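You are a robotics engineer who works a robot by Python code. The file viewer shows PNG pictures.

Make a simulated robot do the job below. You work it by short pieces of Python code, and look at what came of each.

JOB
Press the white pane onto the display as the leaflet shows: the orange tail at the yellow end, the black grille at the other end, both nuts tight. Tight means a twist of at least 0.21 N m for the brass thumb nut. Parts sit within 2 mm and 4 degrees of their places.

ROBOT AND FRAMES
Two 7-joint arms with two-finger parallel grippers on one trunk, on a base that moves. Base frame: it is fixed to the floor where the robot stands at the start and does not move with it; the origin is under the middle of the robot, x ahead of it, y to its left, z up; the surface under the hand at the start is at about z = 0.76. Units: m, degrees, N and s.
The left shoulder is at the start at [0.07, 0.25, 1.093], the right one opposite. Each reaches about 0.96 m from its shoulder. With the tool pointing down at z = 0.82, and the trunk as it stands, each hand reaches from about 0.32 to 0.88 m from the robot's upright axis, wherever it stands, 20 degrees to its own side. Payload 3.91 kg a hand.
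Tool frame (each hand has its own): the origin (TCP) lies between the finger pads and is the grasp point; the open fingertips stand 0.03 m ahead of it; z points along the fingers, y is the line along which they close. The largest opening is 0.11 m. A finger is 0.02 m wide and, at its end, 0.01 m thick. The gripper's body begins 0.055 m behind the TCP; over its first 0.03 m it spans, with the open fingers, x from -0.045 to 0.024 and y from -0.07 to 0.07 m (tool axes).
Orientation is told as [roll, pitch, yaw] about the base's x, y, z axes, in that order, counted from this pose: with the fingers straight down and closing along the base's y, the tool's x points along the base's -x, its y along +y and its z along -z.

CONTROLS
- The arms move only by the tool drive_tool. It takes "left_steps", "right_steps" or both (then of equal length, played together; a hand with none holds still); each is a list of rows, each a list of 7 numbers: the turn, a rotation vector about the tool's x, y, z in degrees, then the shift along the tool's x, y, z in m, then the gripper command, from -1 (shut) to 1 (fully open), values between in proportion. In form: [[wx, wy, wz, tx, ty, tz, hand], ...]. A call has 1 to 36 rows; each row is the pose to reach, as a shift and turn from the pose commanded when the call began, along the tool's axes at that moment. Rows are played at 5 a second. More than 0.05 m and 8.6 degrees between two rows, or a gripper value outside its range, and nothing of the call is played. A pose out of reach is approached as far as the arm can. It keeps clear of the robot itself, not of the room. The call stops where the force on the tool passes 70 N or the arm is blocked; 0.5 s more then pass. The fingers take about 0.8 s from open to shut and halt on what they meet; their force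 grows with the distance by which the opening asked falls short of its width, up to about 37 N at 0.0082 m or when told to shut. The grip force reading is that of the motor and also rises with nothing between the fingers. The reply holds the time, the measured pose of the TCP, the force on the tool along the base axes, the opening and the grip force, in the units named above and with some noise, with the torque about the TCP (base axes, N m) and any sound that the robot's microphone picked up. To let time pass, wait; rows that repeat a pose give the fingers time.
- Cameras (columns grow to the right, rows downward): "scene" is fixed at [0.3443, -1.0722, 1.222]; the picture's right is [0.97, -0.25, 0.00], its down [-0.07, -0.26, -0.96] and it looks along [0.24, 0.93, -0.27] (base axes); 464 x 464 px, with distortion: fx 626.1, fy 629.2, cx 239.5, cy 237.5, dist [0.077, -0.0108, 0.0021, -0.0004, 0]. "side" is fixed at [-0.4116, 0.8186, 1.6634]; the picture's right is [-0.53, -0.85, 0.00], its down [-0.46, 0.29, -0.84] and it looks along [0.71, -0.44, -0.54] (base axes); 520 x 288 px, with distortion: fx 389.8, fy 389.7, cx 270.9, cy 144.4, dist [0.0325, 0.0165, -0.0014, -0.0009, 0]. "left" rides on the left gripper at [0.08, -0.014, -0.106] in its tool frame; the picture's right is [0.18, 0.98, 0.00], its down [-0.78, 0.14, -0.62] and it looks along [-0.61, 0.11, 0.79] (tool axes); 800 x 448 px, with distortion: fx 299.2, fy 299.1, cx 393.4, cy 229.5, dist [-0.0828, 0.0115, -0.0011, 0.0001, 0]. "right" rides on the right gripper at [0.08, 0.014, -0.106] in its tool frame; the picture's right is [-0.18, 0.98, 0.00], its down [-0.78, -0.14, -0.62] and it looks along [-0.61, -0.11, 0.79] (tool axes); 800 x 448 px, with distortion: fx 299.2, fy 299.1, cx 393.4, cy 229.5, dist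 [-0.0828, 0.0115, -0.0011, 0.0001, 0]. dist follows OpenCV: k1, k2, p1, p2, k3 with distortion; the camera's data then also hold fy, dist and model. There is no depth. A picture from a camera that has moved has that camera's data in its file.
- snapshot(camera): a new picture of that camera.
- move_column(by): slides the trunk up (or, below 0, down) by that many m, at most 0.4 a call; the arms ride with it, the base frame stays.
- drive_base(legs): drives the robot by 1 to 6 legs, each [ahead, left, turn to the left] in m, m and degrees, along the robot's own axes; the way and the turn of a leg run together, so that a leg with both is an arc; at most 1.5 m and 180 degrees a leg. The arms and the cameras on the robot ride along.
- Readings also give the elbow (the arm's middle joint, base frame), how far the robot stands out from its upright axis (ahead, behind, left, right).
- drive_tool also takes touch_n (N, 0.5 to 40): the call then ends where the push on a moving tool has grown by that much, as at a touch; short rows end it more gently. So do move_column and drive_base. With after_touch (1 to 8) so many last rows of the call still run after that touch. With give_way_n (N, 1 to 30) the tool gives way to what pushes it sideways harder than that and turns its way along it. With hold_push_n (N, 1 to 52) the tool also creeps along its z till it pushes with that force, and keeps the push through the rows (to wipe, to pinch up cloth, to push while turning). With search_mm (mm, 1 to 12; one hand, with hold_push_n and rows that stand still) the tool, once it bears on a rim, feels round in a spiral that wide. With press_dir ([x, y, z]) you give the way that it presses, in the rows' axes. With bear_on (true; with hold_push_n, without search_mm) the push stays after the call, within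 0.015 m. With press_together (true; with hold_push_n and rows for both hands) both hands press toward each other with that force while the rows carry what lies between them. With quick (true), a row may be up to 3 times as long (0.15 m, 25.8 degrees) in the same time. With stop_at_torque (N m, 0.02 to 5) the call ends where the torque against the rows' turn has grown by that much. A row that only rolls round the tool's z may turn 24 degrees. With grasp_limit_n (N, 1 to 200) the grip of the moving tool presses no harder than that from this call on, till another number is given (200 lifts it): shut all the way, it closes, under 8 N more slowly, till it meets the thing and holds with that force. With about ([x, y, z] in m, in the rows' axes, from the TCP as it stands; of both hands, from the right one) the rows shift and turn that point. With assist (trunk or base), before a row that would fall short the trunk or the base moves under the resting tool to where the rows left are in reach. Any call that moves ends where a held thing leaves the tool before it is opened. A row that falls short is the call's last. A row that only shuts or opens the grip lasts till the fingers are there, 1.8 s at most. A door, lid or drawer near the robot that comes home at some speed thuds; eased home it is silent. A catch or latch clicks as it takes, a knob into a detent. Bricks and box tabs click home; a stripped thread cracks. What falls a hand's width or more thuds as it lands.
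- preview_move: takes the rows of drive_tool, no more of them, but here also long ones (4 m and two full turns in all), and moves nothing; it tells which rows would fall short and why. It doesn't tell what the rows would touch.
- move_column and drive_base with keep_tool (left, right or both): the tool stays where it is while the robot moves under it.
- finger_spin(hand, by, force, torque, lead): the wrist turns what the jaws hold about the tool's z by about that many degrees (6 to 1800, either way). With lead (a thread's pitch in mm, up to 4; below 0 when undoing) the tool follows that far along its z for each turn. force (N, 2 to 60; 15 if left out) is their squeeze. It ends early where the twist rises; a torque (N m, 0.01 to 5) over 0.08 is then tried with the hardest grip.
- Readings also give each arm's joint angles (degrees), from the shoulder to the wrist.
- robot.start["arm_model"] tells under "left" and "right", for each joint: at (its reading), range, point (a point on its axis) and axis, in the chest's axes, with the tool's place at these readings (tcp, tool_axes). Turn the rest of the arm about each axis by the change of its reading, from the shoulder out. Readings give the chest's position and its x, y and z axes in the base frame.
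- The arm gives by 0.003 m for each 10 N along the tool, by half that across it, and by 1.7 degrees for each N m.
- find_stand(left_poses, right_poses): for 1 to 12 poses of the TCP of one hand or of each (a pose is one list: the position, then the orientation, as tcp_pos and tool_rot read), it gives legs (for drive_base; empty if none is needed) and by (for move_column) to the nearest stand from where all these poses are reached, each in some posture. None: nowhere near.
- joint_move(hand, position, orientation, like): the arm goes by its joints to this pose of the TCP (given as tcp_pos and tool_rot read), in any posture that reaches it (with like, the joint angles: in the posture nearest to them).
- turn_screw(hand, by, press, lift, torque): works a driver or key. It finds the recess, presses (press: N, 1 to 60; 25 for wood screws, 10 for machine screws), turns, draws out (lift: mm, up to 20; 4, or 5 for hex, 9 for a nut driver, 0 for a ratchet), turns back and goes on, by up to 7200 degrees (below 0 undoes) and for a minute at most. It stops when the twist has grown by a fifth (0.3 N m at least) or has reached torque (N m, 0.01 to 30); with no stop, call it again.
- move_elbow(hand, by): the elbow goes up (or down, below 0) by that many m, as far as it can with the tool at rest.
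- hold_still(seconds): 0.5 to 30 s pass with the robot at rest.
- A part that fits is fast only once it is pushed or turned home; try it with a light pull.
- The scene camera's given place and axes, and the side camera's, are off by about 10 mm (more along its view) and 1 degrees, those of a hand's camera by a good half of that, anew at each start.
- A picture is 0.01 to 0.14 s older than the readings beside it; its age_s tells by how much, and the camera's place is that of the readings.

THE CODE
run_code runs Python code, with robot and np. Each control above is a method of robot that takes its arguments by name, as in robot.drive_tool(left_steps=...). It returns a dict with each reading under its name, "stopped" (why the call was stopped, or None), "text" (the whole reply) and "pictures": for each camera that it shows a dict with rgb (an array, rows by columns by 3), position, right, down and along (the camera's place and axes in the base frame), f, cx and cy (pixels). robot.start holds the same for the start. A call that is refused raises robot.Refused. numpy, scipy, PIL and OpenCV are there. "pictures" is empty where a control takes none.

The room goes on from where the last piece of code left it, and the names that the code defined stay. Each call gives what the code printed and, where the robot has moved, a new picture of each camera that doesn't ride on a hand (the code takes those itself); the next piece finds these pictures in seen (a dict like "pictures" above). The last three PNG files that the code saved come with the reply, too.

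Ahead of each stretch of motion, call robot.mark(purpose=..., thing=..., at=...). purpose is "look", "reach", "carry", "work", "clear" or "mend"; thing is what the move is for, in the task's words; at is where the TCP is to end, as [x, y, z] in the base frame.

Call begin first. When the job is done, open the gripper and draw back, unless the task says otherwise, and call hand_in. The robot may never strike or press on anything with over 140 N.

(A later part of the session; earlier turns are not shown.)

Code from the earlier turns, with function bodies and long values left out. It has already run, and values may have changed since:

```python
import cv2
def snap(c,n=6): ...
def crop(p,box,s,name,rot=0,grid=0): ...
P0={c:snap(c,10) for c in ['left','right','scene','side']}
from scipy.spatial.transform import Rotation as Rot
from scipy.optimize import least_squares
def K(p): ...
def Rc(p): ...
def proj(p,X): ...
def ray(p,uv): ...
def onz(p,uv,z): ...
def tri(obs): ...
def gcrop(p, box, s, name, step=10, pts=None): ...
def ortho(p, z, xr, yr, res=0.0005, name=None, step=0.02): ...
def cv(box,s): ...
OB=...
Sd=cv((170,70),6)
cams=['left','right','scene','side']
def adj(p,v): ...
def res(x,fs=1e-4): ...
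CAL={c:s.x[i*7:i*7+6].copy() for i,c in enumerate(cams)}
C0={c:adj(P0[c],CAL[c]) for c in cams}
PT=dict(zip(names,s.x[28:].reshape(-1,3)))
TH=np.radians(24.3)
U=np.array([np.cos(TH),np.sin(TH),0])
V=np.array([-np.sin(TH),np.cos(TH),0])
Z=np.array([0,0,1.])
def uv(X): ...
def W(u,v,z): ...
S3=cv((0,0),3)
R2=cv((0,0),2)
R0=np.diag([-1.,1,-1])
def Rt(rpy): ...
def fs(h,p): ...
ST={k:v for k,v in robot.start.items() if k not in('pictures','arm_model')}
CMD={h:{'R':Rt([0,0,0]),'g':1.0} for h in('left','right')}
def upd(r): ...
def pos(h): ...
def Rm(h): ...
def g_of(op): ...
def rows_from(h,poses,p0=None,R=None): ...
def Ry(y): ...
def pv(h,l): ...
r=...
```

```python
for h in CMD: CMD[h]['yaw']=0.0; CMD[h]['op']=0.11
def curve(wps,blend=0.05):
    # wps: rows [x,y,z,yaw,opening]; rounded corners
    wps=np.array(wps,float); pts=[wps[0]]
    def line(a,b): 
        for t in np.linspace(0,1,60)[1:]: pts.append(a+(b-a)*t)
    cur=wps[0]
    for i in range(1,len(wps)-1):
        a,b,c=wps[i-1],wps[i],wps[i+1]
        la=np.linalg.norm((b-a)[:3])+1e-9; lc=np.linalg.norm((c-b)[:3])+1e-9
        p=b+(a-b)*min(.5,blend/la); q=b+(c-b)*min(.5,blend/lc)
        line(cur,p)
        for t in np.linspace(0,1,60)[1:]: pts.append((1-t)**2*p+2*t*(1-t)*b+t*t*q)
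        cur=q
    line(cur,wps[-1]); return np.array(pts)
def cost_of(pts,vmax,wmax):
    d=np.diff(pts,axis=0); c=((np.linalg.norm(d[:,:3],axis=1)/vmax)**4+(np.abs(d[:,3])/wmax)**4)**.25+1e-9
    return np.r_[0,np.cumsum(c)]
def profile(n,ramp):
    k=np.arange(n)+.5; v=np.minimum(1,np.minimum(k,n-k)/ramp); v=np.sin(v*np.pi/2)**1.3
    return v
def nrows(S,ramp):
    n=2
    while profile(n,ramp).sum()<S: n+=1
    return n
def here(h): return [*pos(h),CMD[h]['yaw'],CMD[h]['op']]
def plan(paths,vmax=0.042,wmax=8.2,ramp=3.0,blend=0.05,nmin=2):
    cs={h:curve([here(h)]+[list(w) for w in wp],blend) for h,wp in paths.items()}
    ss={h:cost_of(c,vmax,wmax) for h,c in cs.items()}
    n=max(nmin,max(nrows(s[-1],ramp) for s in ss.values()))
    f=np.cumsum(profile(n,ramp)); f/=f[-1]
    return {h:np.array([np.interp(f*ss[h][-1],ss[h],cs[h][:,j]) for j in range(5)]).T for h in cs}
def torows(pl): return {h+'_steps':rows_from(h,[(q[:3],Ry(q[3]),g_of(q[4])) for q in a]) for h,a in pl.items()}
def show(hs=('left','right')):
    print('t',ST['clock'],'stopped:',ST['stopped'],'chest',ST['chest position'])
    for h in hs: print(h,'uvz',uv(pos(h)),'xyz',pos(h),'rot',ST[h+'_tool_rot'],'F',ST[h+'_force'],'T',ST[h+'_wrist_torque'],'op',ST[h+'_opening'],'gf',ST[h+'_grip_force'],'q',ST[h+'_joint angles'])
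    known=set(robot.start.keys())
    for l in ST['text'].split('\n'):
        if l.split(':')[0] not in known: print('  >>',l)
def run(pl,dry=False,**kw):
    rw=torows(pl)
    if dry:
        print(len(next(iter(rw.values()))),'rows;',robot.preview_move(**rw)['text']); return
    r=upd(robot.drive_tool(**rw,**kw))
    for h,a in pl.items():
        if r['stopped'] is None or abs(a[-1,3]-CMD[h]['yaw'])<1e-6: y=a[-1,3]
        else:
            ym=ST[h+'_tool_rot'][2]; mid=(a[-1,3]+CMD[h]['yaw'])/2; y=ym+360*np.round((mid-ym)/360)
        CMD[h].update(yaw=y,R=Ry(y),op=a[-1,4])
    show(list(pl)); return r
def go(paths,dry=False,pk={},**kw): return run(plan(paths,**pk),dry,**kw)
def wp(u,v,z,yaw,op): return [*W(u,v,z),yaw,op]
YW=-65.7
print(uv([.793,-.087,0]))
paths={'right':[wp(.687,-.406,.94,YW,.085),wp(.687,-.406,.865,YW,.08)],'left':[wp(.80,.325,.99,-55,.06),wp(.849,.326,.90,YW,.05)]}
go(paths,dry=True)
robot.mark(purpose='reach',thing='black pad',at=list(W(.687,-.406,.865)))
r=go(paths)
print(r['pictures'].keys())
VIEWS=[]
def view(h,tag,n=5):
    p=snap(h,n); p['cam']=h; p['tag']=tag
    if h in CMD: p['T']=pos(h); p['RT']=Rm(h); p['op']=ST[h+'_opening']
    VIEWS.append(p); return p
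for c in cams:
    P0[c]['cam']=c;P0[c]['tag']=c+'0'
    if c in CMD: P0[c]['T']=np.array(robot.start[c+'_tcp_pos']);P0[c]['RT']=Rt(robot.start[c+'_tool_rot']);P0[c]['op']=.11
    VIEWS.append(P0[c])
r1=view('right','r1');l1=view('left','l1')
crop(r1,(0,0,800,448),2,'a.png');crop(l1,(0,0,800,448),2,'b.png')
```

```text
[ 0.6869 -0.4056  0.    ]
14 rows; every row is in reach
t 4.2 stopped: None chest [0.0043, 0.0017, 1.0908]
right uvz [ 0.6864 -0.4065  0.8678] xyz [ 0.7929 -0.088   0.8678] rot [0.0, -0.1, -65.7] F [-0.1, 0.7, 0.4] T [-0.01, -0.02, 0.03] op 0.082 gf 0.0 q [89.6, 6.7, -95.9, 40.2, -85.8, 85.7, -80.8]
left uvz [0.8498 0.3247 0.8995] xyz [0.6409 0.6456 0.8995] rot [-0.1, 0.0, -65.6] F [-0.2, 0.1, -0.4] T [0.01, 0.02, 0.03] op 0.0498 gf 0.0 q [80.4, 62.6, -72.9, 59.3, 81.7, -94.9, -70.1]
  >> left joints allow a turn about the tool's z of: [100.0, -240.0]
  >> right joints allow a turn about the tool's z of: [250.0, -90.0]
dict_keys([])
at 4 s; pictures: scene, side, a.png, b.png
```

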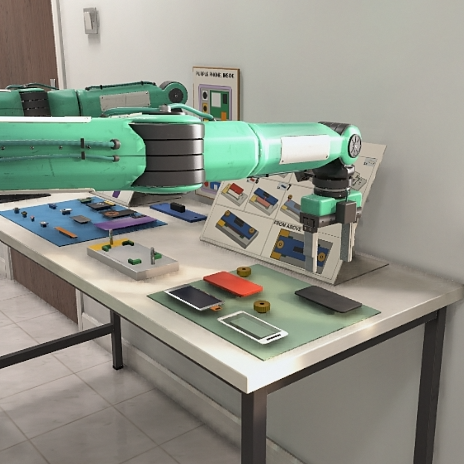

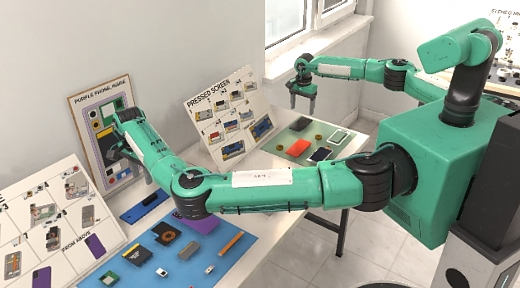

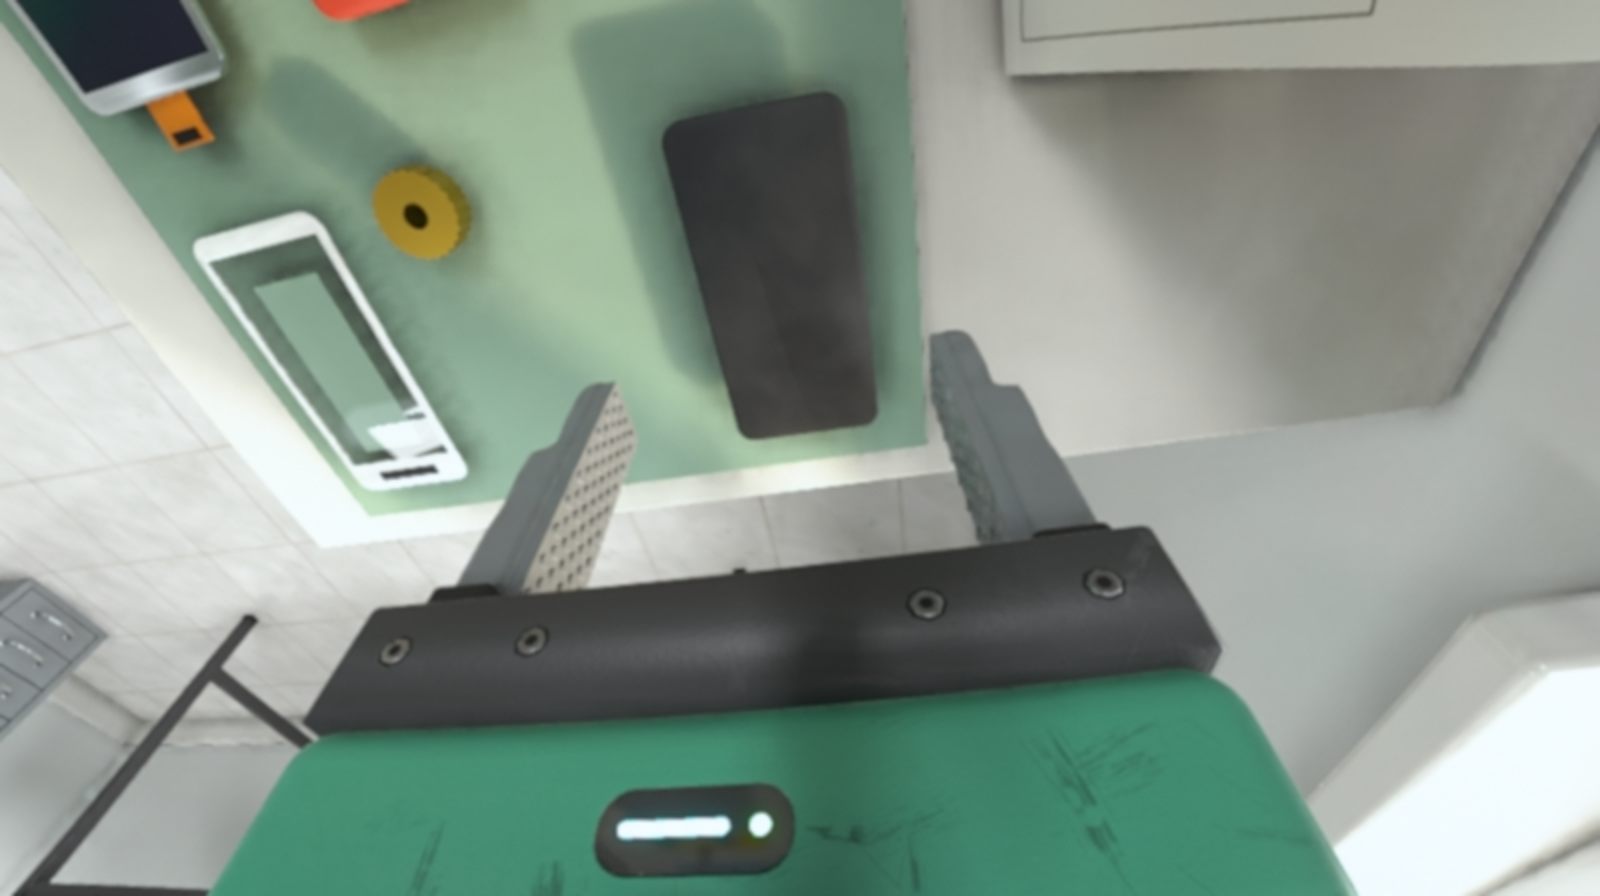

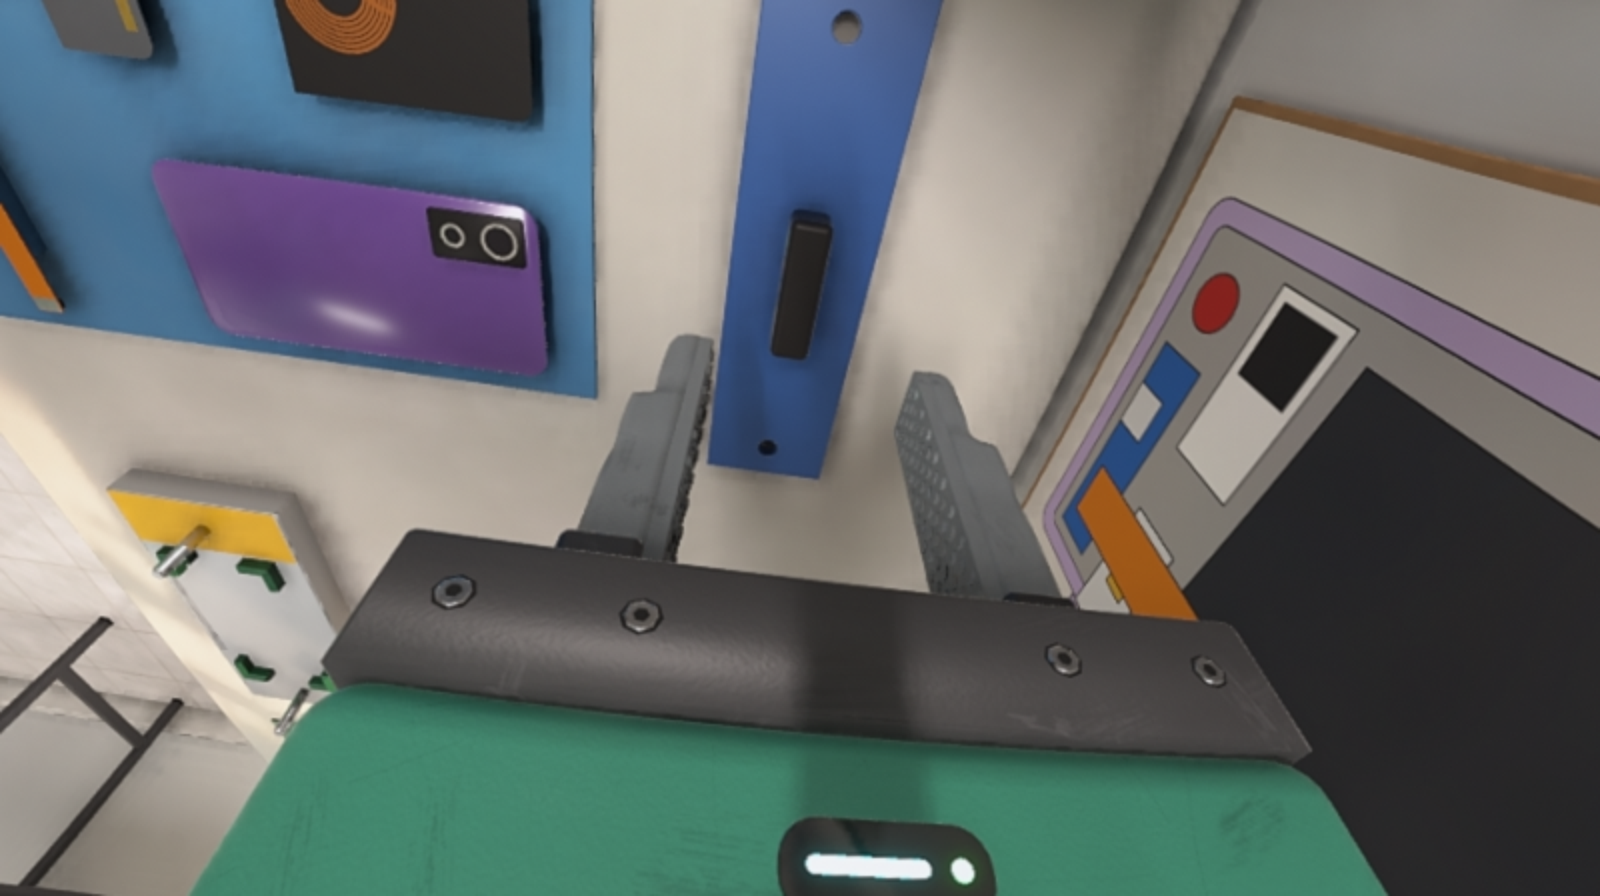

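```python
for i in range(3):
    p=robot.snapshot(camera='right')['pictures']['right']; print(p['position'],p['along'],p['right'])
for p in VIEWS:
    if 'T' in p: print(p['tag'],p['RT'].T@(p['position']-p['T']),(p['RT'].T@Rc(p)).T.ravel())
Ca=adj(r1,CAL['right'])
def tp(p,pts): return p['T']+np.array(pts)@p['RT'].T
o=r1['op']/2
gcrop(r1,(270,150,520,270),6,'a.png',10,proj(Ca,tp(r1,[[x,y,.03] for x in(-.01,.01) for y in(-o,o)])))
o=l1['op']/2
gcrop(l1,(300,150,520,270),6,'b.png',10,proj(adj(l1,CAL['left']),tp(l1,[[x,y,.03] for x in(-.01,.01) for y in(-o,o)])))
gcrop(l1,(40,220,200,380),7,'c.png',10)
```

```text
[ 0.7737 -0.0102  0.9737] [ 0.1485 -0.5993 -0.7867] [ 0.9701  0.2427 -0.0017]
[ 0.7737 -0.0102  0.9737] [ 0.1485 -0.5993 -0.7867] [ 0.9701  0.2427 -0.0017]
[ 0.7737 -0.0102  0.9737] [ 0.1485 -0.5993 -0.7867] [ 0.9701  0.2427 -0.0017]
left0 [ 0.0805 -0.0145 -0.1063] [ 0.1779  0.984   0.0012 -0.7734  0.1406 -0.6181 -0.6084  0.109   0.7861]
right0 [ 0.0794  0.0132 -0.1075] [-0.1774  0.9841  0.0006 -0.7752 -0.1394 -0.6161 -0.6063 -0.1098  0.7876]
r1 [ 0.0786  0.0145 -0.106 ] [-0.178   0.984   0.002  -0.7753 -0.139  -0.6161 -0.6059 -0.1112  0.7877]
l1 [ 0.0799 -0.0148 -0.1067] [ 0.1759  0.9844 -0.0003 -0.7763  0.1385 -0.615  -0.6054  0.1084  0.7885]
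at 4 s; pictures: a.png, b.png, c.png
```

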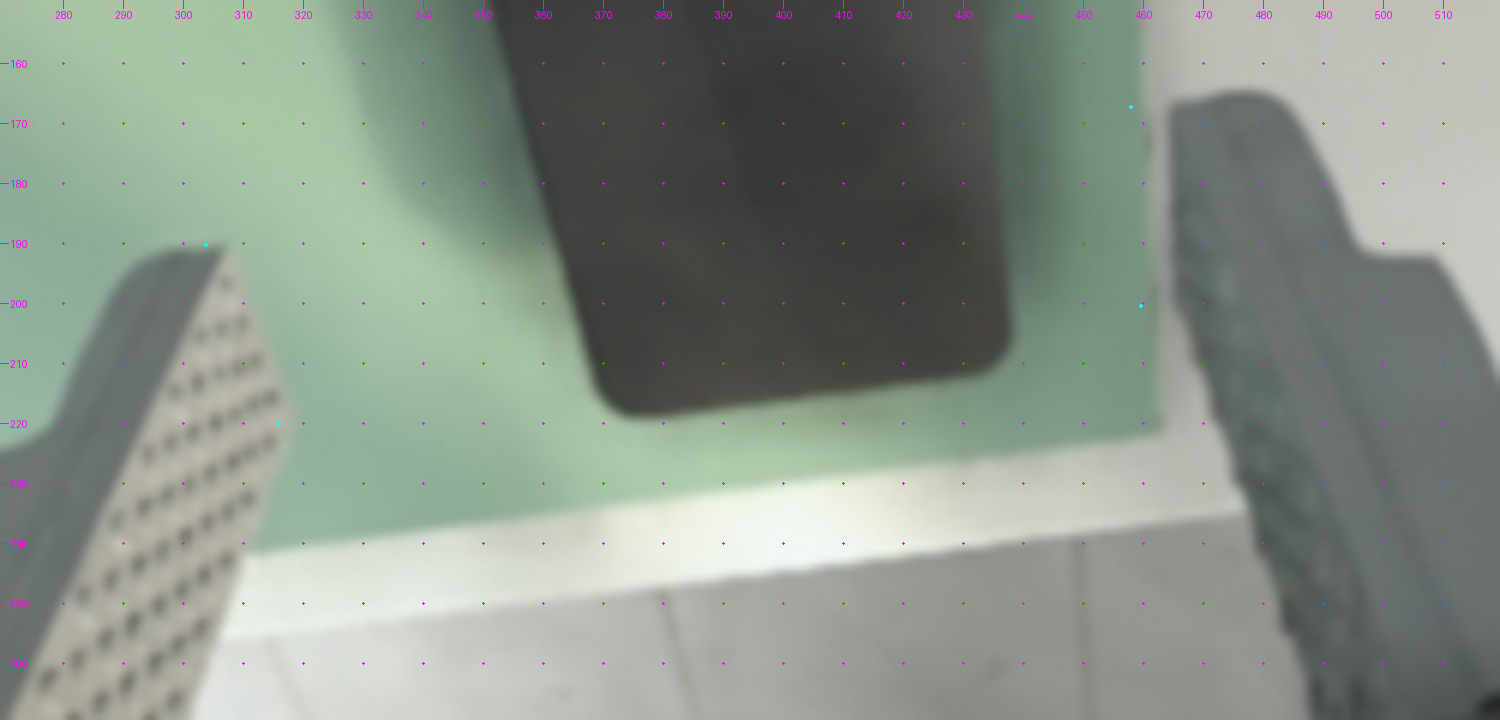

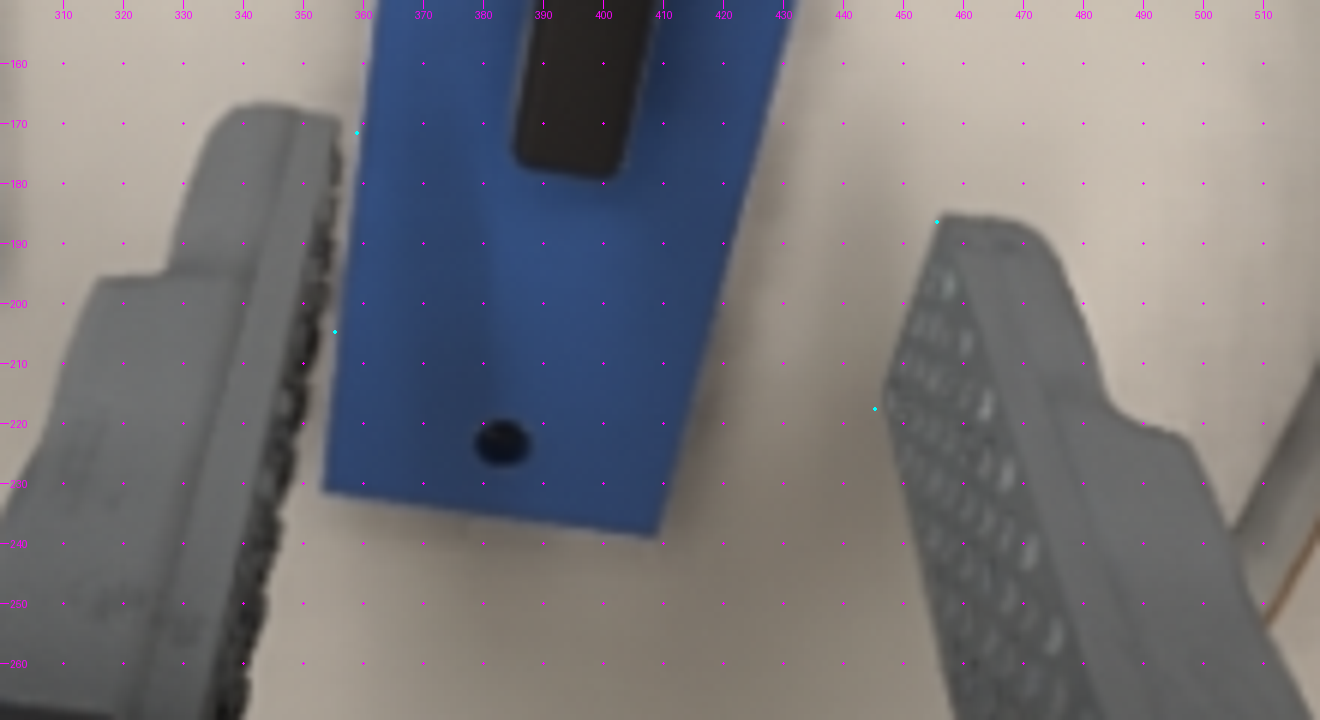

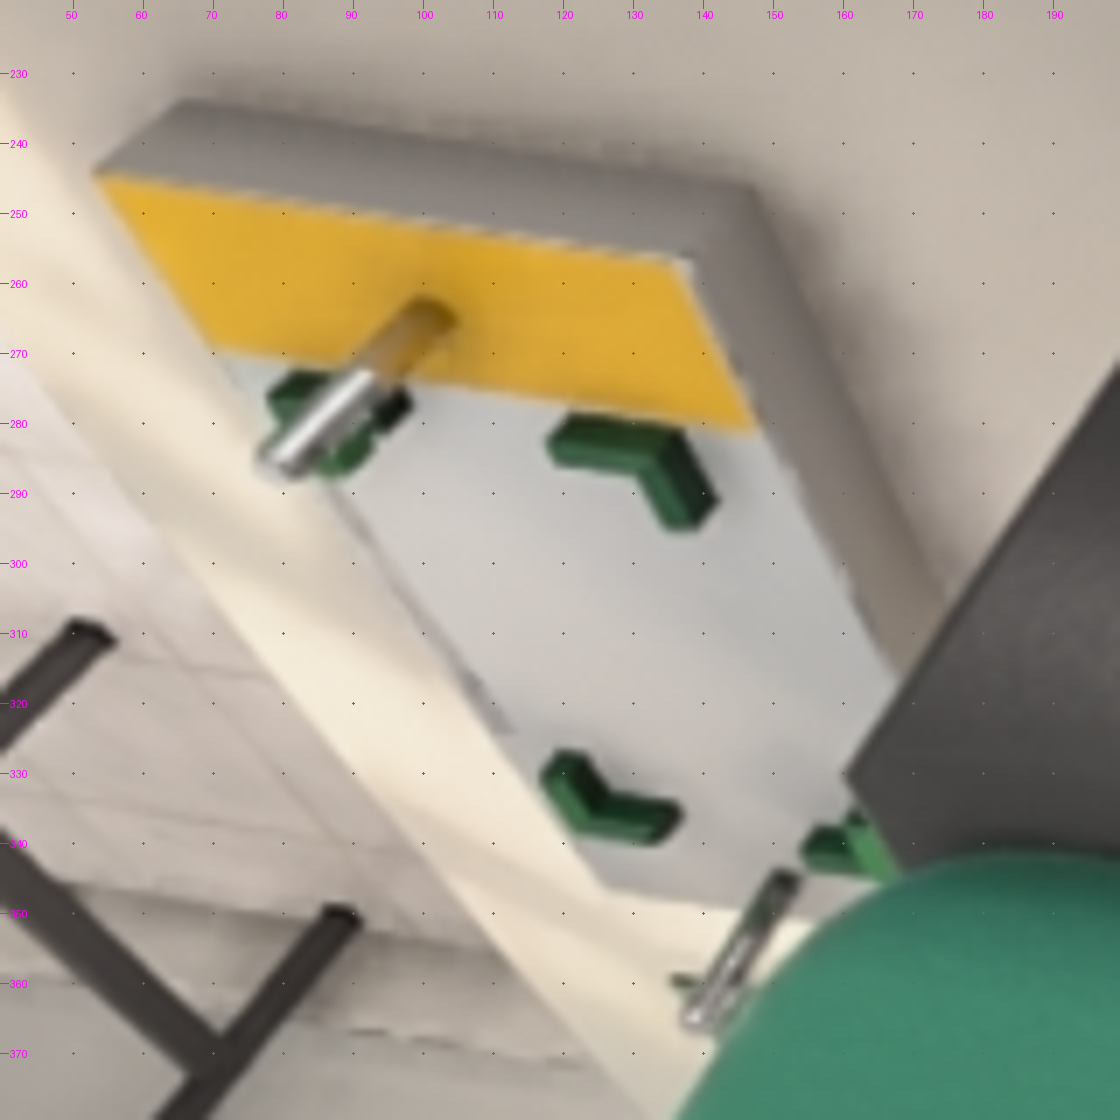

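```python
from scipy.ndimage import map_coordinates, gaussian_filter1d
from scipy.sparse import lil_matrix
def orth(M): u,_,v=np.linalg.svd(M); return u@v
MNT={}
for h,sg in(('right',1),('left',-1)):
    MNT[h]=(np.array([0.0798,0.0144*sg,-0.1064]),orth(np.array([[-.1775*sg,.9841,0],[-.7752,-.1398*sg,-.6161],[-.6063,-.1094*sg,.7877]]).T))
def tcp_from(p,h):
    t,M=MNT[h]; R=Rc(p)@M.T; return p['position']-R@t,R
for p in VIEWS:
    if 'T' in p: p['Tn']=p['T'];p['RTn']=p['RT'];p['T'],p['RT']=tcp_from(p,p['cam'])
LOG=[]
POSE={}
def refresh():
    for h in CMD:
        p=robot.snapshot(camera=h)['pictures'][h]; POSE[h]=tcp_from(p,h)
        LOG.append((h,POSE[h],np.array(ST[h+'_tcp_pos']),Rt(ST[h+'_tool_rot'])))
def upd(r):
    for k,v in r.items():
        if k!='pictures': ST[k]=v
    refresh(); return r
def pos(h): return POSE[h][0].copy()
def Rm(h): return POSE[h][1].copy()
def rpy(h): return Rot.from_matrix(Rm(h)@R0.T).as_euler('xyz',degrees=True)
refresh()
def show(hs=('left','right')):
    print('t',ST['clock'],'stopped:',ST['stopped'],'chest',ST['chest position'])
    for h in hs: print(h,'uvz',uv(pos(h)),'rot',rpy(h).round(2),'F',ST[h+'_force'],'T',ST[h+'_wrist_torque'],'op',ST[h+'_opening'],'gf',ST[h+'_grip_force'],'q',ST[h+'_joint angles'])
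    known=set(robot.start.keys())
    for l in ST['text'].split('\n'):
        if l.split(':')[0] not in known and 'joints allow' not in l: print('  >>',l)
show()
VW=lambda t:[p for p in VIEWS if p['tag']==t][-1]
def cam(p): return adj(p,CAL[p['cam']])
# shapes: [u,v,z,ang(deg),w(u),l(v),r,thickness]
def outline(q,n=14,nc=4):
    u,v,z,a,w,l,r,t=q; P=[];N=[];side=[]
    hw,hl=w/2-r,l/2-r; s=np.linspace(-.9,.9,n); s2=np.linspace(-.85,.85,max(3,n//2))
    for k,(nx,ny) in enumerate([(1,0),(0,1),(-1,0),(0,-1)]):
        ss=s if nx else s2
        if n>0:
            P.append(np.c_[np.full(len(ss),nx*w/2),ss*hl] if nx else np.c_[ss*hw,np.full(len(ss),ny*l/2)]); N.append(np.tile([nx,ny],(len(ss),1))); side+=[k]*len(ss)
        if nc:
            th=(k+(np.arange(nc)+.5)/nc)*np.pi/2; nn=np.c_[np.cos(th),np.sin(th)]
            P.append(np.sign(nn)*[hw,hl]+r*nn);N.append(nn);side+=[4]*nc
    P=np.vstack(P);N=np.vstack(N); c,s_=np.cos(np.radians(a)),np.sin(np.radians(a)); M=np.array([[c,s_],[-s_,c]])
    P=P@M+[u,v];N=N@M; B=np.array([U,V])
    return P@B+z*Z,N@B,np.array(side)
def shp_pts(sh,q,cpos):
    q=np.array(q,float)
    if sh.get('circ'): q[5]=q[4];q[6]=q[4]/2
    P,N,side=outline(q,0 if sh.get('circ') else 14,sh.get('nc',0))
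    if sh.get('frame') is not None:
        Rf,tf=sh['frame']; P=P@Rf.T+tf; N=N@Rf.T
    face=((cpos-P)*N).sum(1)>0
    P=P-np.outer(face*q[7],Z)
    return P,N,side
def gmask(p):
    m=np.zeros(p['rgb'].shape[:2],np.uint8)
    if 'T' in p:
        c=cam(p);o=p['op']/2
        for sg in(1,-1):
            for (z0,z1,th) in[(-.06,.0315,.0115),(-.06,.006,.019)]:
                b=[[x,sg*y,z] for x in(-.0112,.0112) for y in(o-.0008,o+th) for z in(z0,z1)]
                cv2.fillConvexPoly(m,cv2.convexHull(proj(c,tp(p,b)).astype(np.int32)),1)
        poly=np.array([[100,448],[150,360],[185,302],[215,292],[520,260],[576,261],[632,310],[625,360],[682,448]])
        if p['cam']=='left': poly=np.array([[92,448],[160,340],[138,310],[175,250],[222,255],[590,302],[618,311],[657,372],[705,448]])
        cv2.fillPoly(m,[poly],1); m=cv2.dilate(m,np.ones((7,7),np.uint8))
    m[:3]=1;m[-3:]=1;m[:,:3]=1;m[:,-3:]=1
    return m
def find_edges(p,sh,rng=3.0,sides=None):
    c=cam(p);P,N,side=shp_pts(sh,sh['q'],c['position']); Tn=np.cross(Z,N)
    a=proj(c,P);t=proj(c,P+Tn*1e-4)-a;t/=np.linalg.norm(t,axis=1)[:,None]; n=np.c_[t[:,1],-t[:,0]]
    n*=np.sign(((proj(c,P+N*1e-4)-a)*n).sum(1))[:,None]
    if 'mask' not in p: p['mask']=gmask(p)
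    img=p['rgb'].astype(float); s=np.arange(-rng-1.5,rng+1.51,.125); idx=[];E=[]
    front=((P-c['position'])@c['along'])/np.linalg.norm(P-c['position'],axis=1)>.45
    for i in range(len(P)):
        if not front[i] or (sides is not None and side[i] not in sides): continue
        x,y=np.round(a[i]).astype(int)
        if not(0<=x<img.shape[1] and 0<=y<img.shape[0]) or p['mask'][y,x]: continue
        pr=0
        offs=(-.7,0,.7) if side[i]<4 else (0,)
        for o in offs:
            Q=a[i]+np.outer(s,n[i])+o*t[i]
            pr=pr+cv2.remap(img.astype(np.float32),Q[None,:,0].astype(np.float32),Q[None,:,1].astype(np.float32),cv2.INTER_CUBIC,borderMode=cv2.BORDER_REPLICATE)[0]/len(offs)
        d=gaussian_filter1d(pr,4,axis=0,order=1,mode='nearest')*8
        g=-(d@np.array(sh['col'],float))/np.linalg.norm(sh['col']) if 'col' in sh else np.linalg.norm(d,axis=1)
        ok=np.abs(s)<=rng; k=np.argmax(np.where(ok,g,-1e9))
        if g[k]<sh.get('thr',9) or abs(s[k])>rng-.1: continue
        idx.append(i);E.append(a[i]+s[k]*n[i])
    idx=np.array(idx,int)
    return idx,np.array(E).reshape(-1,2),n[idx]
DK=[-1,-1,-1];BR=[1,1,1]
SH={
'mat':dict(q=[.595,-.324,.7597,0,.283,.335,0,0],free=[0,1,2,3,4,5],col=[-1,-.3,-1],views=['left0','right0','scene0','r1']),
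'black':dict(q=[.687,-.406,.773,0,.058,.118,.006,.003],nc=3,free=[0,1,2,3,4,5,6,7],col=DK,views=['left0','right0','scene0','side0','r1']),
'red':dict(q=[.598,-.237,.774,0,.058,.118,.006,.004],nc=3,free=[0,1,2,3,4,5,6,7],col=[1,-1.2,-.5],views=['left0','right0','scene0','side0']),
'dark':dict(q=[.5028,-.245,.7733,0,.051,.100,0,0],free=[0,1,2,3,4,5],col=DK,views=['left0','right0','r1','scene0']),
'pane':dict(q=[.503,-.407,.7712,0,.058,.119,.006,.001],nc=3,free=[0,1,2,3,4,5,6,7],col=BR,views=['left0','right0','r1','scene0']),
'n1h':dict(q=[.5715,-.3553,.776,0,.008,0,0,0],circ=1,nc=3,free=[0,1,2,4],col=DK,views=['left0','right0','r1','scene0']),
'n2h':dict(q=[.6632,-.1962,.776,0,.008,0,0,0],circ=1,nc=3,free=[0,1,2,4],col=DK,views=['left0','right0','scene0']),
'plate':dict(q=[.849,.3175,.765,0,.058,.206,0,.006],free=[0,1,2,3,4,5,7],col=[-1,-.5,.2],views=['left0','l1','scene0']),
'yel':dict(q=[.532,.123,.778,0,.1,.039,0,0],free=[0,1,2,3,4,5],col=[.6,.3,-1],views=['left0','l1']),
}
def overlay(p,shs,name,box=None,s=2,extra=None):
    c=cam(p);pts=[proj(c,shp_pts(SH[k],SH[k]['q'],c['position'])[0]) for k in shs]
    if extra is not None: pts.append(proj(c,extra))
    box=box or (0,0,p['rgb'].shape[1],p['rgb'].shape[0])
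    gcrop(p,box,s,name,10 if s>=5 else (20 if s>=3 else 50),np.vstack(pts))
# point features: name -> {view:uv}
PO={k:{c+'0':u_ for c,u_ in o.items()} for k,o in OB.items() if k not in('d1','d2','d3','d4')}
Lc=cv((40,220),7);Lb=cv((300,150),6);Ra=cv((270,150),6)
PO['C']['r1']=Ra(1163,435);PO['n1']['r1']=R2(416,216);PO['B']['r1']=R2(369,517)
PO['hp']['l1']=R2(847,27);PO['hm']['l1']=Lb(502,443);PO['bm']['l1']=R2(597,399);PO['jnp']['l1']=Lc(92,173);PO['jfp']['l1']=Lc(680,258);PO['jnm']['l1']=Lc(607,887)
F0=cv((210,140),4)
FO=[('left0',1,-1,F0(345,83)),('left0',-1,-1,F0(349,211)),('left0',1,1,F0(1207,218)),('left0',-1,1,F0(1152,332)),
('right0',1,-1,F0(298,219)),('right0',-1,-1,F0(346,327)),('right0',1,1,F0(1130,93)),('right0',-1,1,F0(1127,219)),
('r1',1,-1,Ra(228,245)),('r1',-1,-1,Ra(294,416)),('r1',1,1,Ra(1170,104)),('r1',-1,1,Ra(1172,291)),
('l1',1,-1,Lb(340,118)),('l1',1,1,Lb(943,212)),('l1',-1,1,Lb(882,392))]
FG=np.array([.0095,0.0005,.03]) # half width, extra half gap, tip z
def BA(rng=3.0,calib=True,keys=None,verbose=True):
    keys=keys or [k for k in SH if SH[k]['views']]
    obs=[]
    for k in keys:
        for t in SH[k]['views']:
            i,E,n=find_edges(VW(t),SH[k],rng,SH[k].get('sides'))
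            if len(i)>=3: obs.append((k,t,i,E,n))
    pn=list(PO) if calib else []
    x0=[];sl={}
    def add(nm,v): sl[nm]=slice(len(x0),len(x0)+len(v)); x0.extend(v)
    if calib:
        for c in cams: add(c,CAL[c])
        add('FG',FG)
        for k in pn: add('P'+k,PT[k])
    scl=np.array([1,1,1,1000,1,1,1,1.])
    for k in keys: add(k,(np.array(SH[k]['q'],float)/scl)[SH[k]['free']])
    add('bias',np.zeros(len(obs)))
    tags=set(o[1] for o in obs)
    if calib: tags|=set(t for k in pn for t in PO[k])|set(f[0] for f in FO)
    vs={t:VW(t) for t in tags}
    def getq(x,k):
        q=np.array(SH[k]['q'],float); q[SH[k]['free']]=x[sl[k]]*scl[SH[k]['free']]; return q
    def f(x,rep=False):
        r=[]; cal={c:(x[sl[c]] if calib else CAL[c]) for c in cams}
        C={t:adj(p,cal[p['cam']]) for t,p in vs.items()}
        if calib:
            for c in cams:
                k=.6 if c in CMD else 1; r+=[cal[c][:3]/(k*.01),cal[c][3:]/(k*np.radians(1))]
            fg=x[sl['FG']]; r.append((fg-[.0095,.0005,.03])/[.001,.001,.0007])
            for t,sx,sy,u_ in FO:
                e=proj(C[t],tp(vs[t],[[sx*fg[0],sy*(vs[t]['op']/2+fg[1]),fg[2]]]))[0]-u_; r.append(e/.6)
                if rep and np.abs(e).max()>1: print('finger',t,sx,sy,e)
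            for k in pn:
                for t,u_ in PO[k].items():
                    e=proj(C[t],x[sl['P'+k]])[0]-u_; r.append(e/.4)
                    if rep and np.abs(e).max()>.7: print('pt',k,t,e)
        b=x[sl['bias']]*1000; r.append(b/.25)
        for k in keys:
            for j,(m,sd) in SH[k].get('prior',{}).items(): r.append([(getq(x,k)[j]-m)/sd])
        for j,(k,t,i,E,n) in enumerate(obs):
            P=shp_pts(SH[k],getq(x,k),C[t]['position'])[0][i]
            e=((proj(C[t],P)-E)*n).sum(1)+b[j]; r.append(e/.5)
            if rep: print(f'[{k} {t} n{len(i)} mad{np.median(np.abs(e)):.2f} b{b[j]:.2f}]',end=' ')
        return np.concatenate(r)
    s=least_squares(f,np.array(x0),loss='soft_l1',f_scale=1.5,x_scale=.001,max_nfev=12)
    if verbose: f(s.x,True); print()
    sd=np.sqrt(np.diag(np.linalg.pinv(s.jac.T@s.jac)))
    for k in keys:
        SH[k]['q']=list(getq(s.x,k))
        if verbose: print(k,np.array(SH[k]['q']),'sd mm',(sd[sl[k]]*1000).round(2))
    if calib:
        for c in cams:
            CAL[c]=s.x[sl[c]].copy()
            if verbose: print(c,CAL[c][:3],np.degrees(CAL[c][3:]),'sd',sd[sl[c]][:3],np.degrees(sd[sl[c]][3:]))
        FG[:]=s.x[sl['FG']]
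        for k in pn: PT[k]=s.x[sl['P'+k]].copy()
        if verbose: print('FG',FG,{k:uv(PT[k]) for k in pn})
import time;t0=time.time()
BA(3,keys=['n2h'],verbose=False);print(time.time()-t0)
BA(3,verbose=False);BA(2);print(time.time()-t0)
overlay(r1,['mat','black','dark','pane','n1h'],'a.png',(0,0,500,280),3)
```

```text
t 4.2 stopped: None chest [0.0043, 0.0017, 1.0908]
left uvz [0.8493 0.3249 0.8997] rot [ -0.1    0.08 -65.69] F [-0.2, 0.1, -0.4] T [0.01, 0.02, 0.03] op 0.0498 gf 0.0 q [80.4, 62.6, -72.9, 59.3, 81.7, -94.9, -70.1]
right uvz [ 0.6863 -0.4076  0.8674] rot [ -0.11  -0.08 -65.73] F [-0.1, 0.7, 0.4] T [-0.01, -0.02, 0.03] op 0.082 gf 0.0 q [89.6, 6.7, -95.9, 40.2, -85.8, 85.7, -80.8]
2.009622573852539
[mat left0 n28 mad0.18 b-0.04] [mat right0 n36 mad0.09 b0.05] [mat scene0 n40 mad0.11 b0.57] [mat r1 n18 mad0.10 b0.12] [black left0 n54 mad0.07 b-0.05] [black right0 n54 mad0.15 b-0.09] [black scene0 n54 mad0.10 b0.05] [black side0 n54 mad0.21 b0.18] [black r1 n45 mad0.10 b-0.02] [red left0 n52 mad0.11 b-0.07] [red right0 n54 mad0.10 b0.07] [red scene0 n54 mad0.15 b-0.02] [red side0 n54 mad0.11 b0.05] [dark left0 n42 mad0.07 b-0.04] [dark right0 n42 mad0.08 b-0.26] [dark r1 n11 mad0.13 b-0.01] [dark scene0 n42 mad0.11 b-0.05] [pane left0 n49 mad0.09 b0.00] [pane right0 n54 mad0.06 b0.16] [pane r1 n54 mad0.06 b-0.05] [pane scene0 n54 mad0.12 b0.02] [n1h left0 n12 mad0.03 b-0.03] [n1h right0 n12 mad0.07 b-0.31] [n1h r1 n12 mad0.04 b0.10] [n1h scene0 n12 mad0.10 b0.04] [n2h right0 n12 mad0.05 b-0.03] [n2h scene0 n11 mad0.27 b0.46] [plate left0 n28 mad0.07 b-0.10] [plate l1 n26 mad0.11 b-0.01] [plate scene0 n37 mad0.07 b0.10] [yel left0 n22 mad0.07 b0.04] [yel l1 n42 mad0.07 b-0.06] 
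mat [ 0.5951 -0.3246  0.7607  0.064   0.2852  0.3356  0.      0.    ] sd mm [0.19 0.25 0.84 0.06 0.41 0.5 ]
black [ 0.6879 -0.4071  0.7739  0.1201  0.058   0.1219  0.0078  0.0033] sd mm [0.14 0.24 0.91 0.11 0.35 0.44 0.42 0.56]
red [ 0.599  -0.2384  0.7757  0.9409  0.0582  0.1224  0.0085  0.0039] sd mm [0.2  0.25 0.9  0.16 0.5  0.6  0.67 0.58]
dark [ 0.5028 -0.2462  0.7736  0.1093  0.0515  0.1008  0.      0.    ] sd mm [0.2  0.25 0.81 0.14 0.31 0.35]
pane [ 0.5032 -0.4077  0.7721  0.1175  0.0583  0.1223  0.0078  0.0006] sd mm [0.2  0.22 0.84 0.11 0.32 0.36 0.43 0.31]
n1h [ 0.5715 -0.3564  0.7771  0.      0.0079  0.      0.      0.    ] sd mm [0.22 0.24 0.85 0.34]
n2h [ 0.6634 -0.197   0.7778  0.      0.0068  0.      0.      0.    ] sd mm [0.55 0.45 1.01 0.91]
plate [ 0.8493  0.3163  0.766  -0.0839  0.0583  0.2106  0.      0.0064] sd mm [0.17 0.48 1.3  0.1  0.51 1.39 1.27]
yel [0.5318 0.1218 0.7794 0.0919 0.0999 0.0396 0.     0.    ] sd mm [0.32 0.28 0.83 0.32 0.62 0.54]
left [-0.0036 -0.0006  0.0006] [ 0.1688 -0.7317  0.2224] sd [0.0002 0.0005 0.0008] [0.0635 0.0391 0.0338]
right [ 0.0039  0.     -0.0045] [ 0.3591 -0.0339 -0.6763] sd [0.0002 0.0005 0.0008] [0.0444 0.0347 0.0449]
scene [ 0.0067  0.0044 -0.0071] [-1.3308  1.0497  0.1614] sd [0.0011 0.0016 0.0016] [0.0665 0.051  0.0618]
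side [-0.0039 -0.0118  0.0054] [-1.1634  0.2801 -0.6375] sd [0.0056 0.0049 0.0029] [0.1764 0.1974 0.1559]
FG [0.0095 0.001  0.03  ] {'A': array([ 0.453 , -0.1575,  0.7605]), 'B': array([ 0.4533, -0.4923,  0.7611]), 'C': array([ 0.7378, -0.4921,  0.7608]), 'D': array([ 0.7353, -0.1574,  0.7622]), 'n1': array([ 0.5715, -0.3563,  0.7769]), 'n2': array([ 0.6632, -0.1969,  0.7772]), 'g1': array([ 0.4881, -0.4608,  0.7725]), 'g2': array([ 0.5179, -0.461 ,  0.7721]), 'j': array([ 0.5827, -0.0753,  0.7791]), 'hp': array([0.8491, 0.4041, 0.7674]), 'hm': array([0.8489, 0.2273, 0.7669]), 'jnp': array([0.4812, 0.1417, 0.7788]), 'jfp': array([0.5826, 0.1422, 0.7787]), 'jnm': array([ 0.4811, -0.0759,  0.7779]), 'bm': array([0.7636, 0.2379, 0.7611])}
29.222164154052734
at 4 s; pictures: a.png
```

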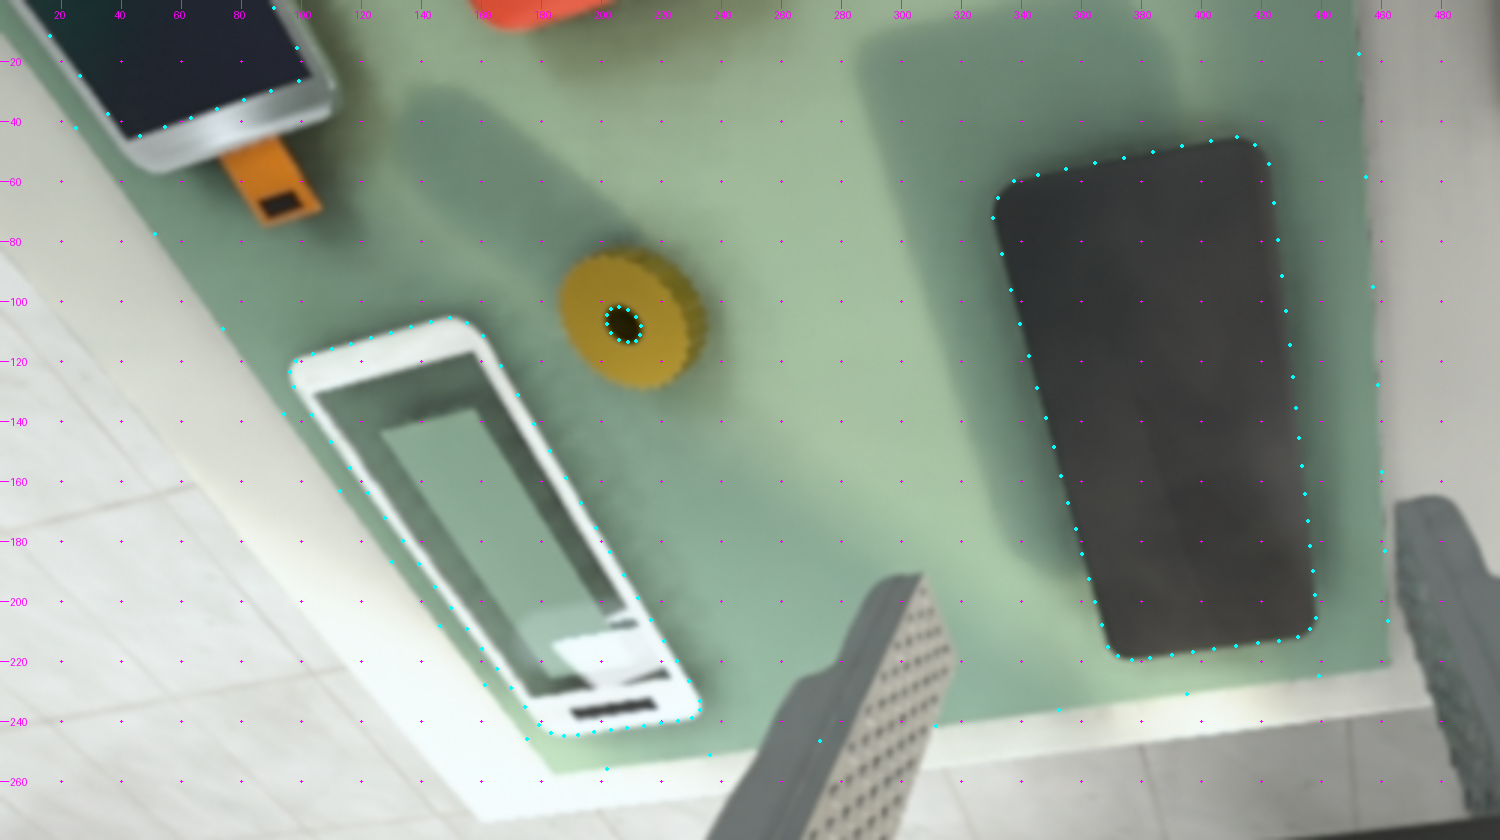

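```python
q=SH['black']['q']; tgt=wp(q[0],q[1],.7998,YW+q[3],.072)
robot.mark(purpose='reach',thing='black pad',at=tgt[:3])
go({'right':[tgt]},pk=dict(vmax=.025,ramp=2))
r2=view('right','r2')
overlay(r2,['mat','black','pane','n1h'],'a.png',(0,0,600,300),2.6)
s2=view('scene','s2')
overlay(s2,['black'],'b.png',(280,255,380,325),10)
```

```text
t 5.4 stopped: None chest [0.0044, 0.0018, 1.0908]
right uvz [ 0.6866 -0.406   0.7978] rot [ -0.34   0.06 -65.71] F [-0.4, 0.5, -0.8] T [-0.02, 0.04, -0.02] op 0.0728 gf 0.1 q [84.4, 4.9, -97.1, 36.7, -87.4, 81.0, -82.3]
at 5 s; pictures: scene, side, a.png, b.png
```

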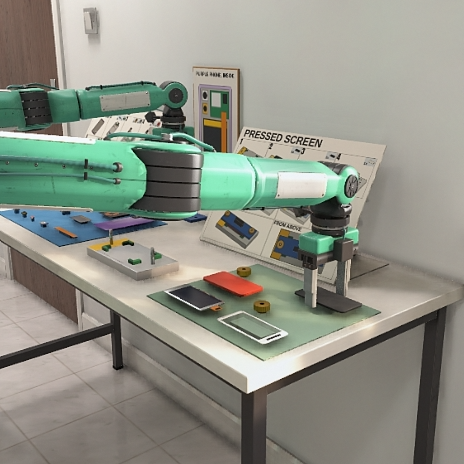

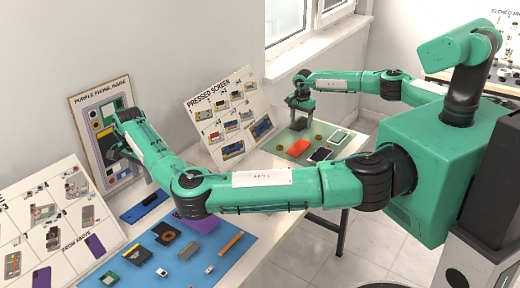

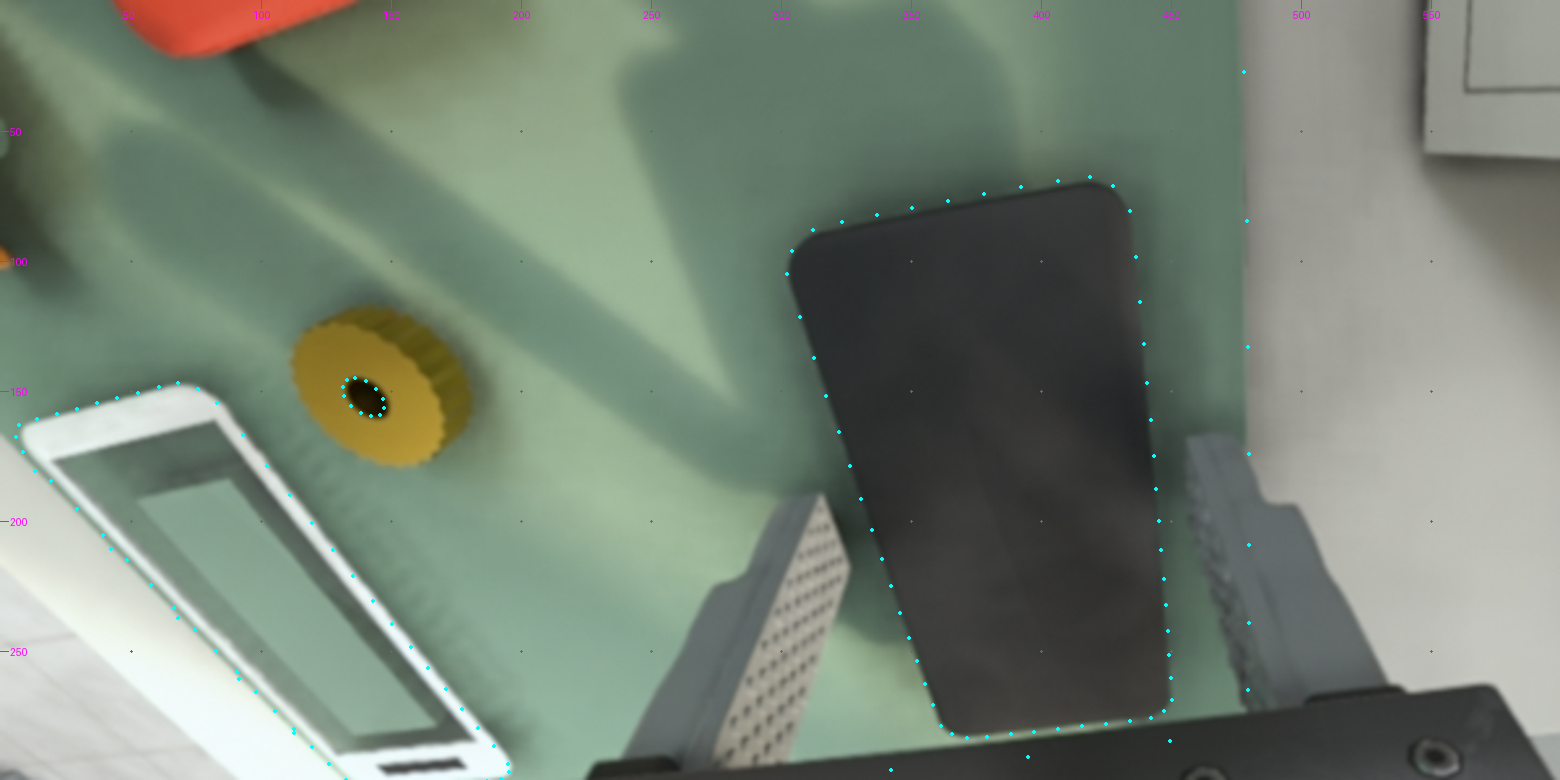

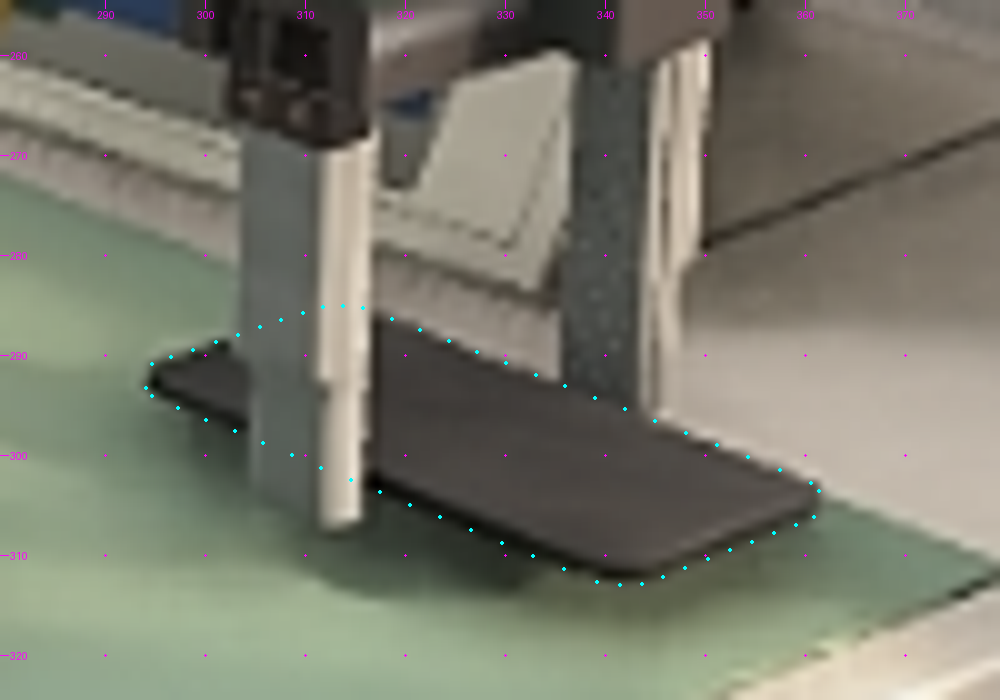

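```python
refresh();show(['right']);print(r2['position'])
def shift(a,b,box):
    A=cv2.cvtColor(a['rgb'],cv2.COLOR_RGB2GRAY)[box[1]:box[3],box[0]:box[2]].astype(np.float32);B=cv2.cvtColor(b['rgb'],cv2.COLOR_RGB2GRAY)[box[1]:box[3],box[0]:box[2]].astype(np.float32)
    cc,w=cv2.findTransformECC(A,B,np.eye(2,3,dtype=np.float32),cv2.MOTION_TRANSLATION); return round(cc,3),w[:,2]
for box in [(80,225,185,285),(210,305,300,370),(380,270,460,330)]: print(shift(P0['scene'],s2,box),shift(P0['scene'],seen['scene'],box))
for box in [(440,280,580,320),(180,300,290,340)]: print(shift(r1,r2,box),shift(P0['right'],r2,box))
r2b=view('right','r2b'); print(r2b['position'],shift(r2,r2b,(90,100,200,200)))
l2=view('left','l2'); print(l1['position'],l2['position'],l1['along'],l2['along'],shift(l1,l2,(200,80,300,210)))
def solo(k,tags,free,rng=3,pr=True):
    sh=dict(SH[k]);sh['views']=tags;sh['free']=free;SH['_']=sh
    BA(rng,calib=False,keys=['_'],verbose=False);BA(min(rng,2),calib=False,keys=['_'],verbose=pr); return np.array(SH.pop('_')['q'])
solo('black',['r2b'],[0,1,2,3]);solo('pane',['r2b'],[0,1,2,3]);
```

```text
t 5.4 stopped: None chest [0.0044, 0.0018, 1.0908]
right uvz [ 0.6866 -0.406   0.7978] rot [ -0.34   0.06 -65.71] F [-0.4, 0.5, -0.8] T [-0.02, 0.04, -0.02] op 0.0728 gf 0.1 q [84.4, 4.9, -97.1, 36.7, -87.4, 81.0, -82.3]
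[ 0.7738 -0.0087  0.9042]
(0.871, array([0.1418, 0.0715], dtype=float32)) (0.871, array([0.1525, 0.075 ], dtype=float32))
(0.996, array([0.0156, 0.0199], dtype=float32)) (0.996, array([0.0133, 0.0192], dtype=float32))
(0.994, array([ 0.2154, -0.1202], dtype=float32)) (0.994, array([ 0.2175, -0.1213], dtype=float32))
(0.991, array([0.0493, 0.078 ], dtype=float32)) (0.789, array([ 0.0557, -0.297 ], dtype=float32))
Traceback (most recent call last):
  File "code14", line 7, in <module>
    for box in [(440,280,580,320),(180,300,290,340)]: print(shift(r1,r2,box),shift(P0['right'],r2,box))
                                                                             ~~~~~^^^^^^^^^^^^^^^^^^^^
  File "code14", line 5, in shift
    cc,w=cv2.findTransformECC(A,B,np.eye(2,3,dtype=np.float32),cv2.MOTION_TRANSLATION); return round(cc,3),w[:,2]
         ~~~~~~~~~~~~~~~~~~~~^^^^^^^^^^^^^^^^^^^^^^^^^^^^^^^^^^^^^^^^^^^^^^^^^^^^^^^^^
cv2.error: OpenCV(4.12.0) /io/opencv/modules/video/src/ecc.cpp:589: error: (-7:Iterations do not converge) The algorithm stopped before its convergence. The correlation is going to be minimized. Images may be uncorrelated or non-overlapped in function 'findTransformECC'
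at 5 s; pictures: none, as the robot has not moved
```

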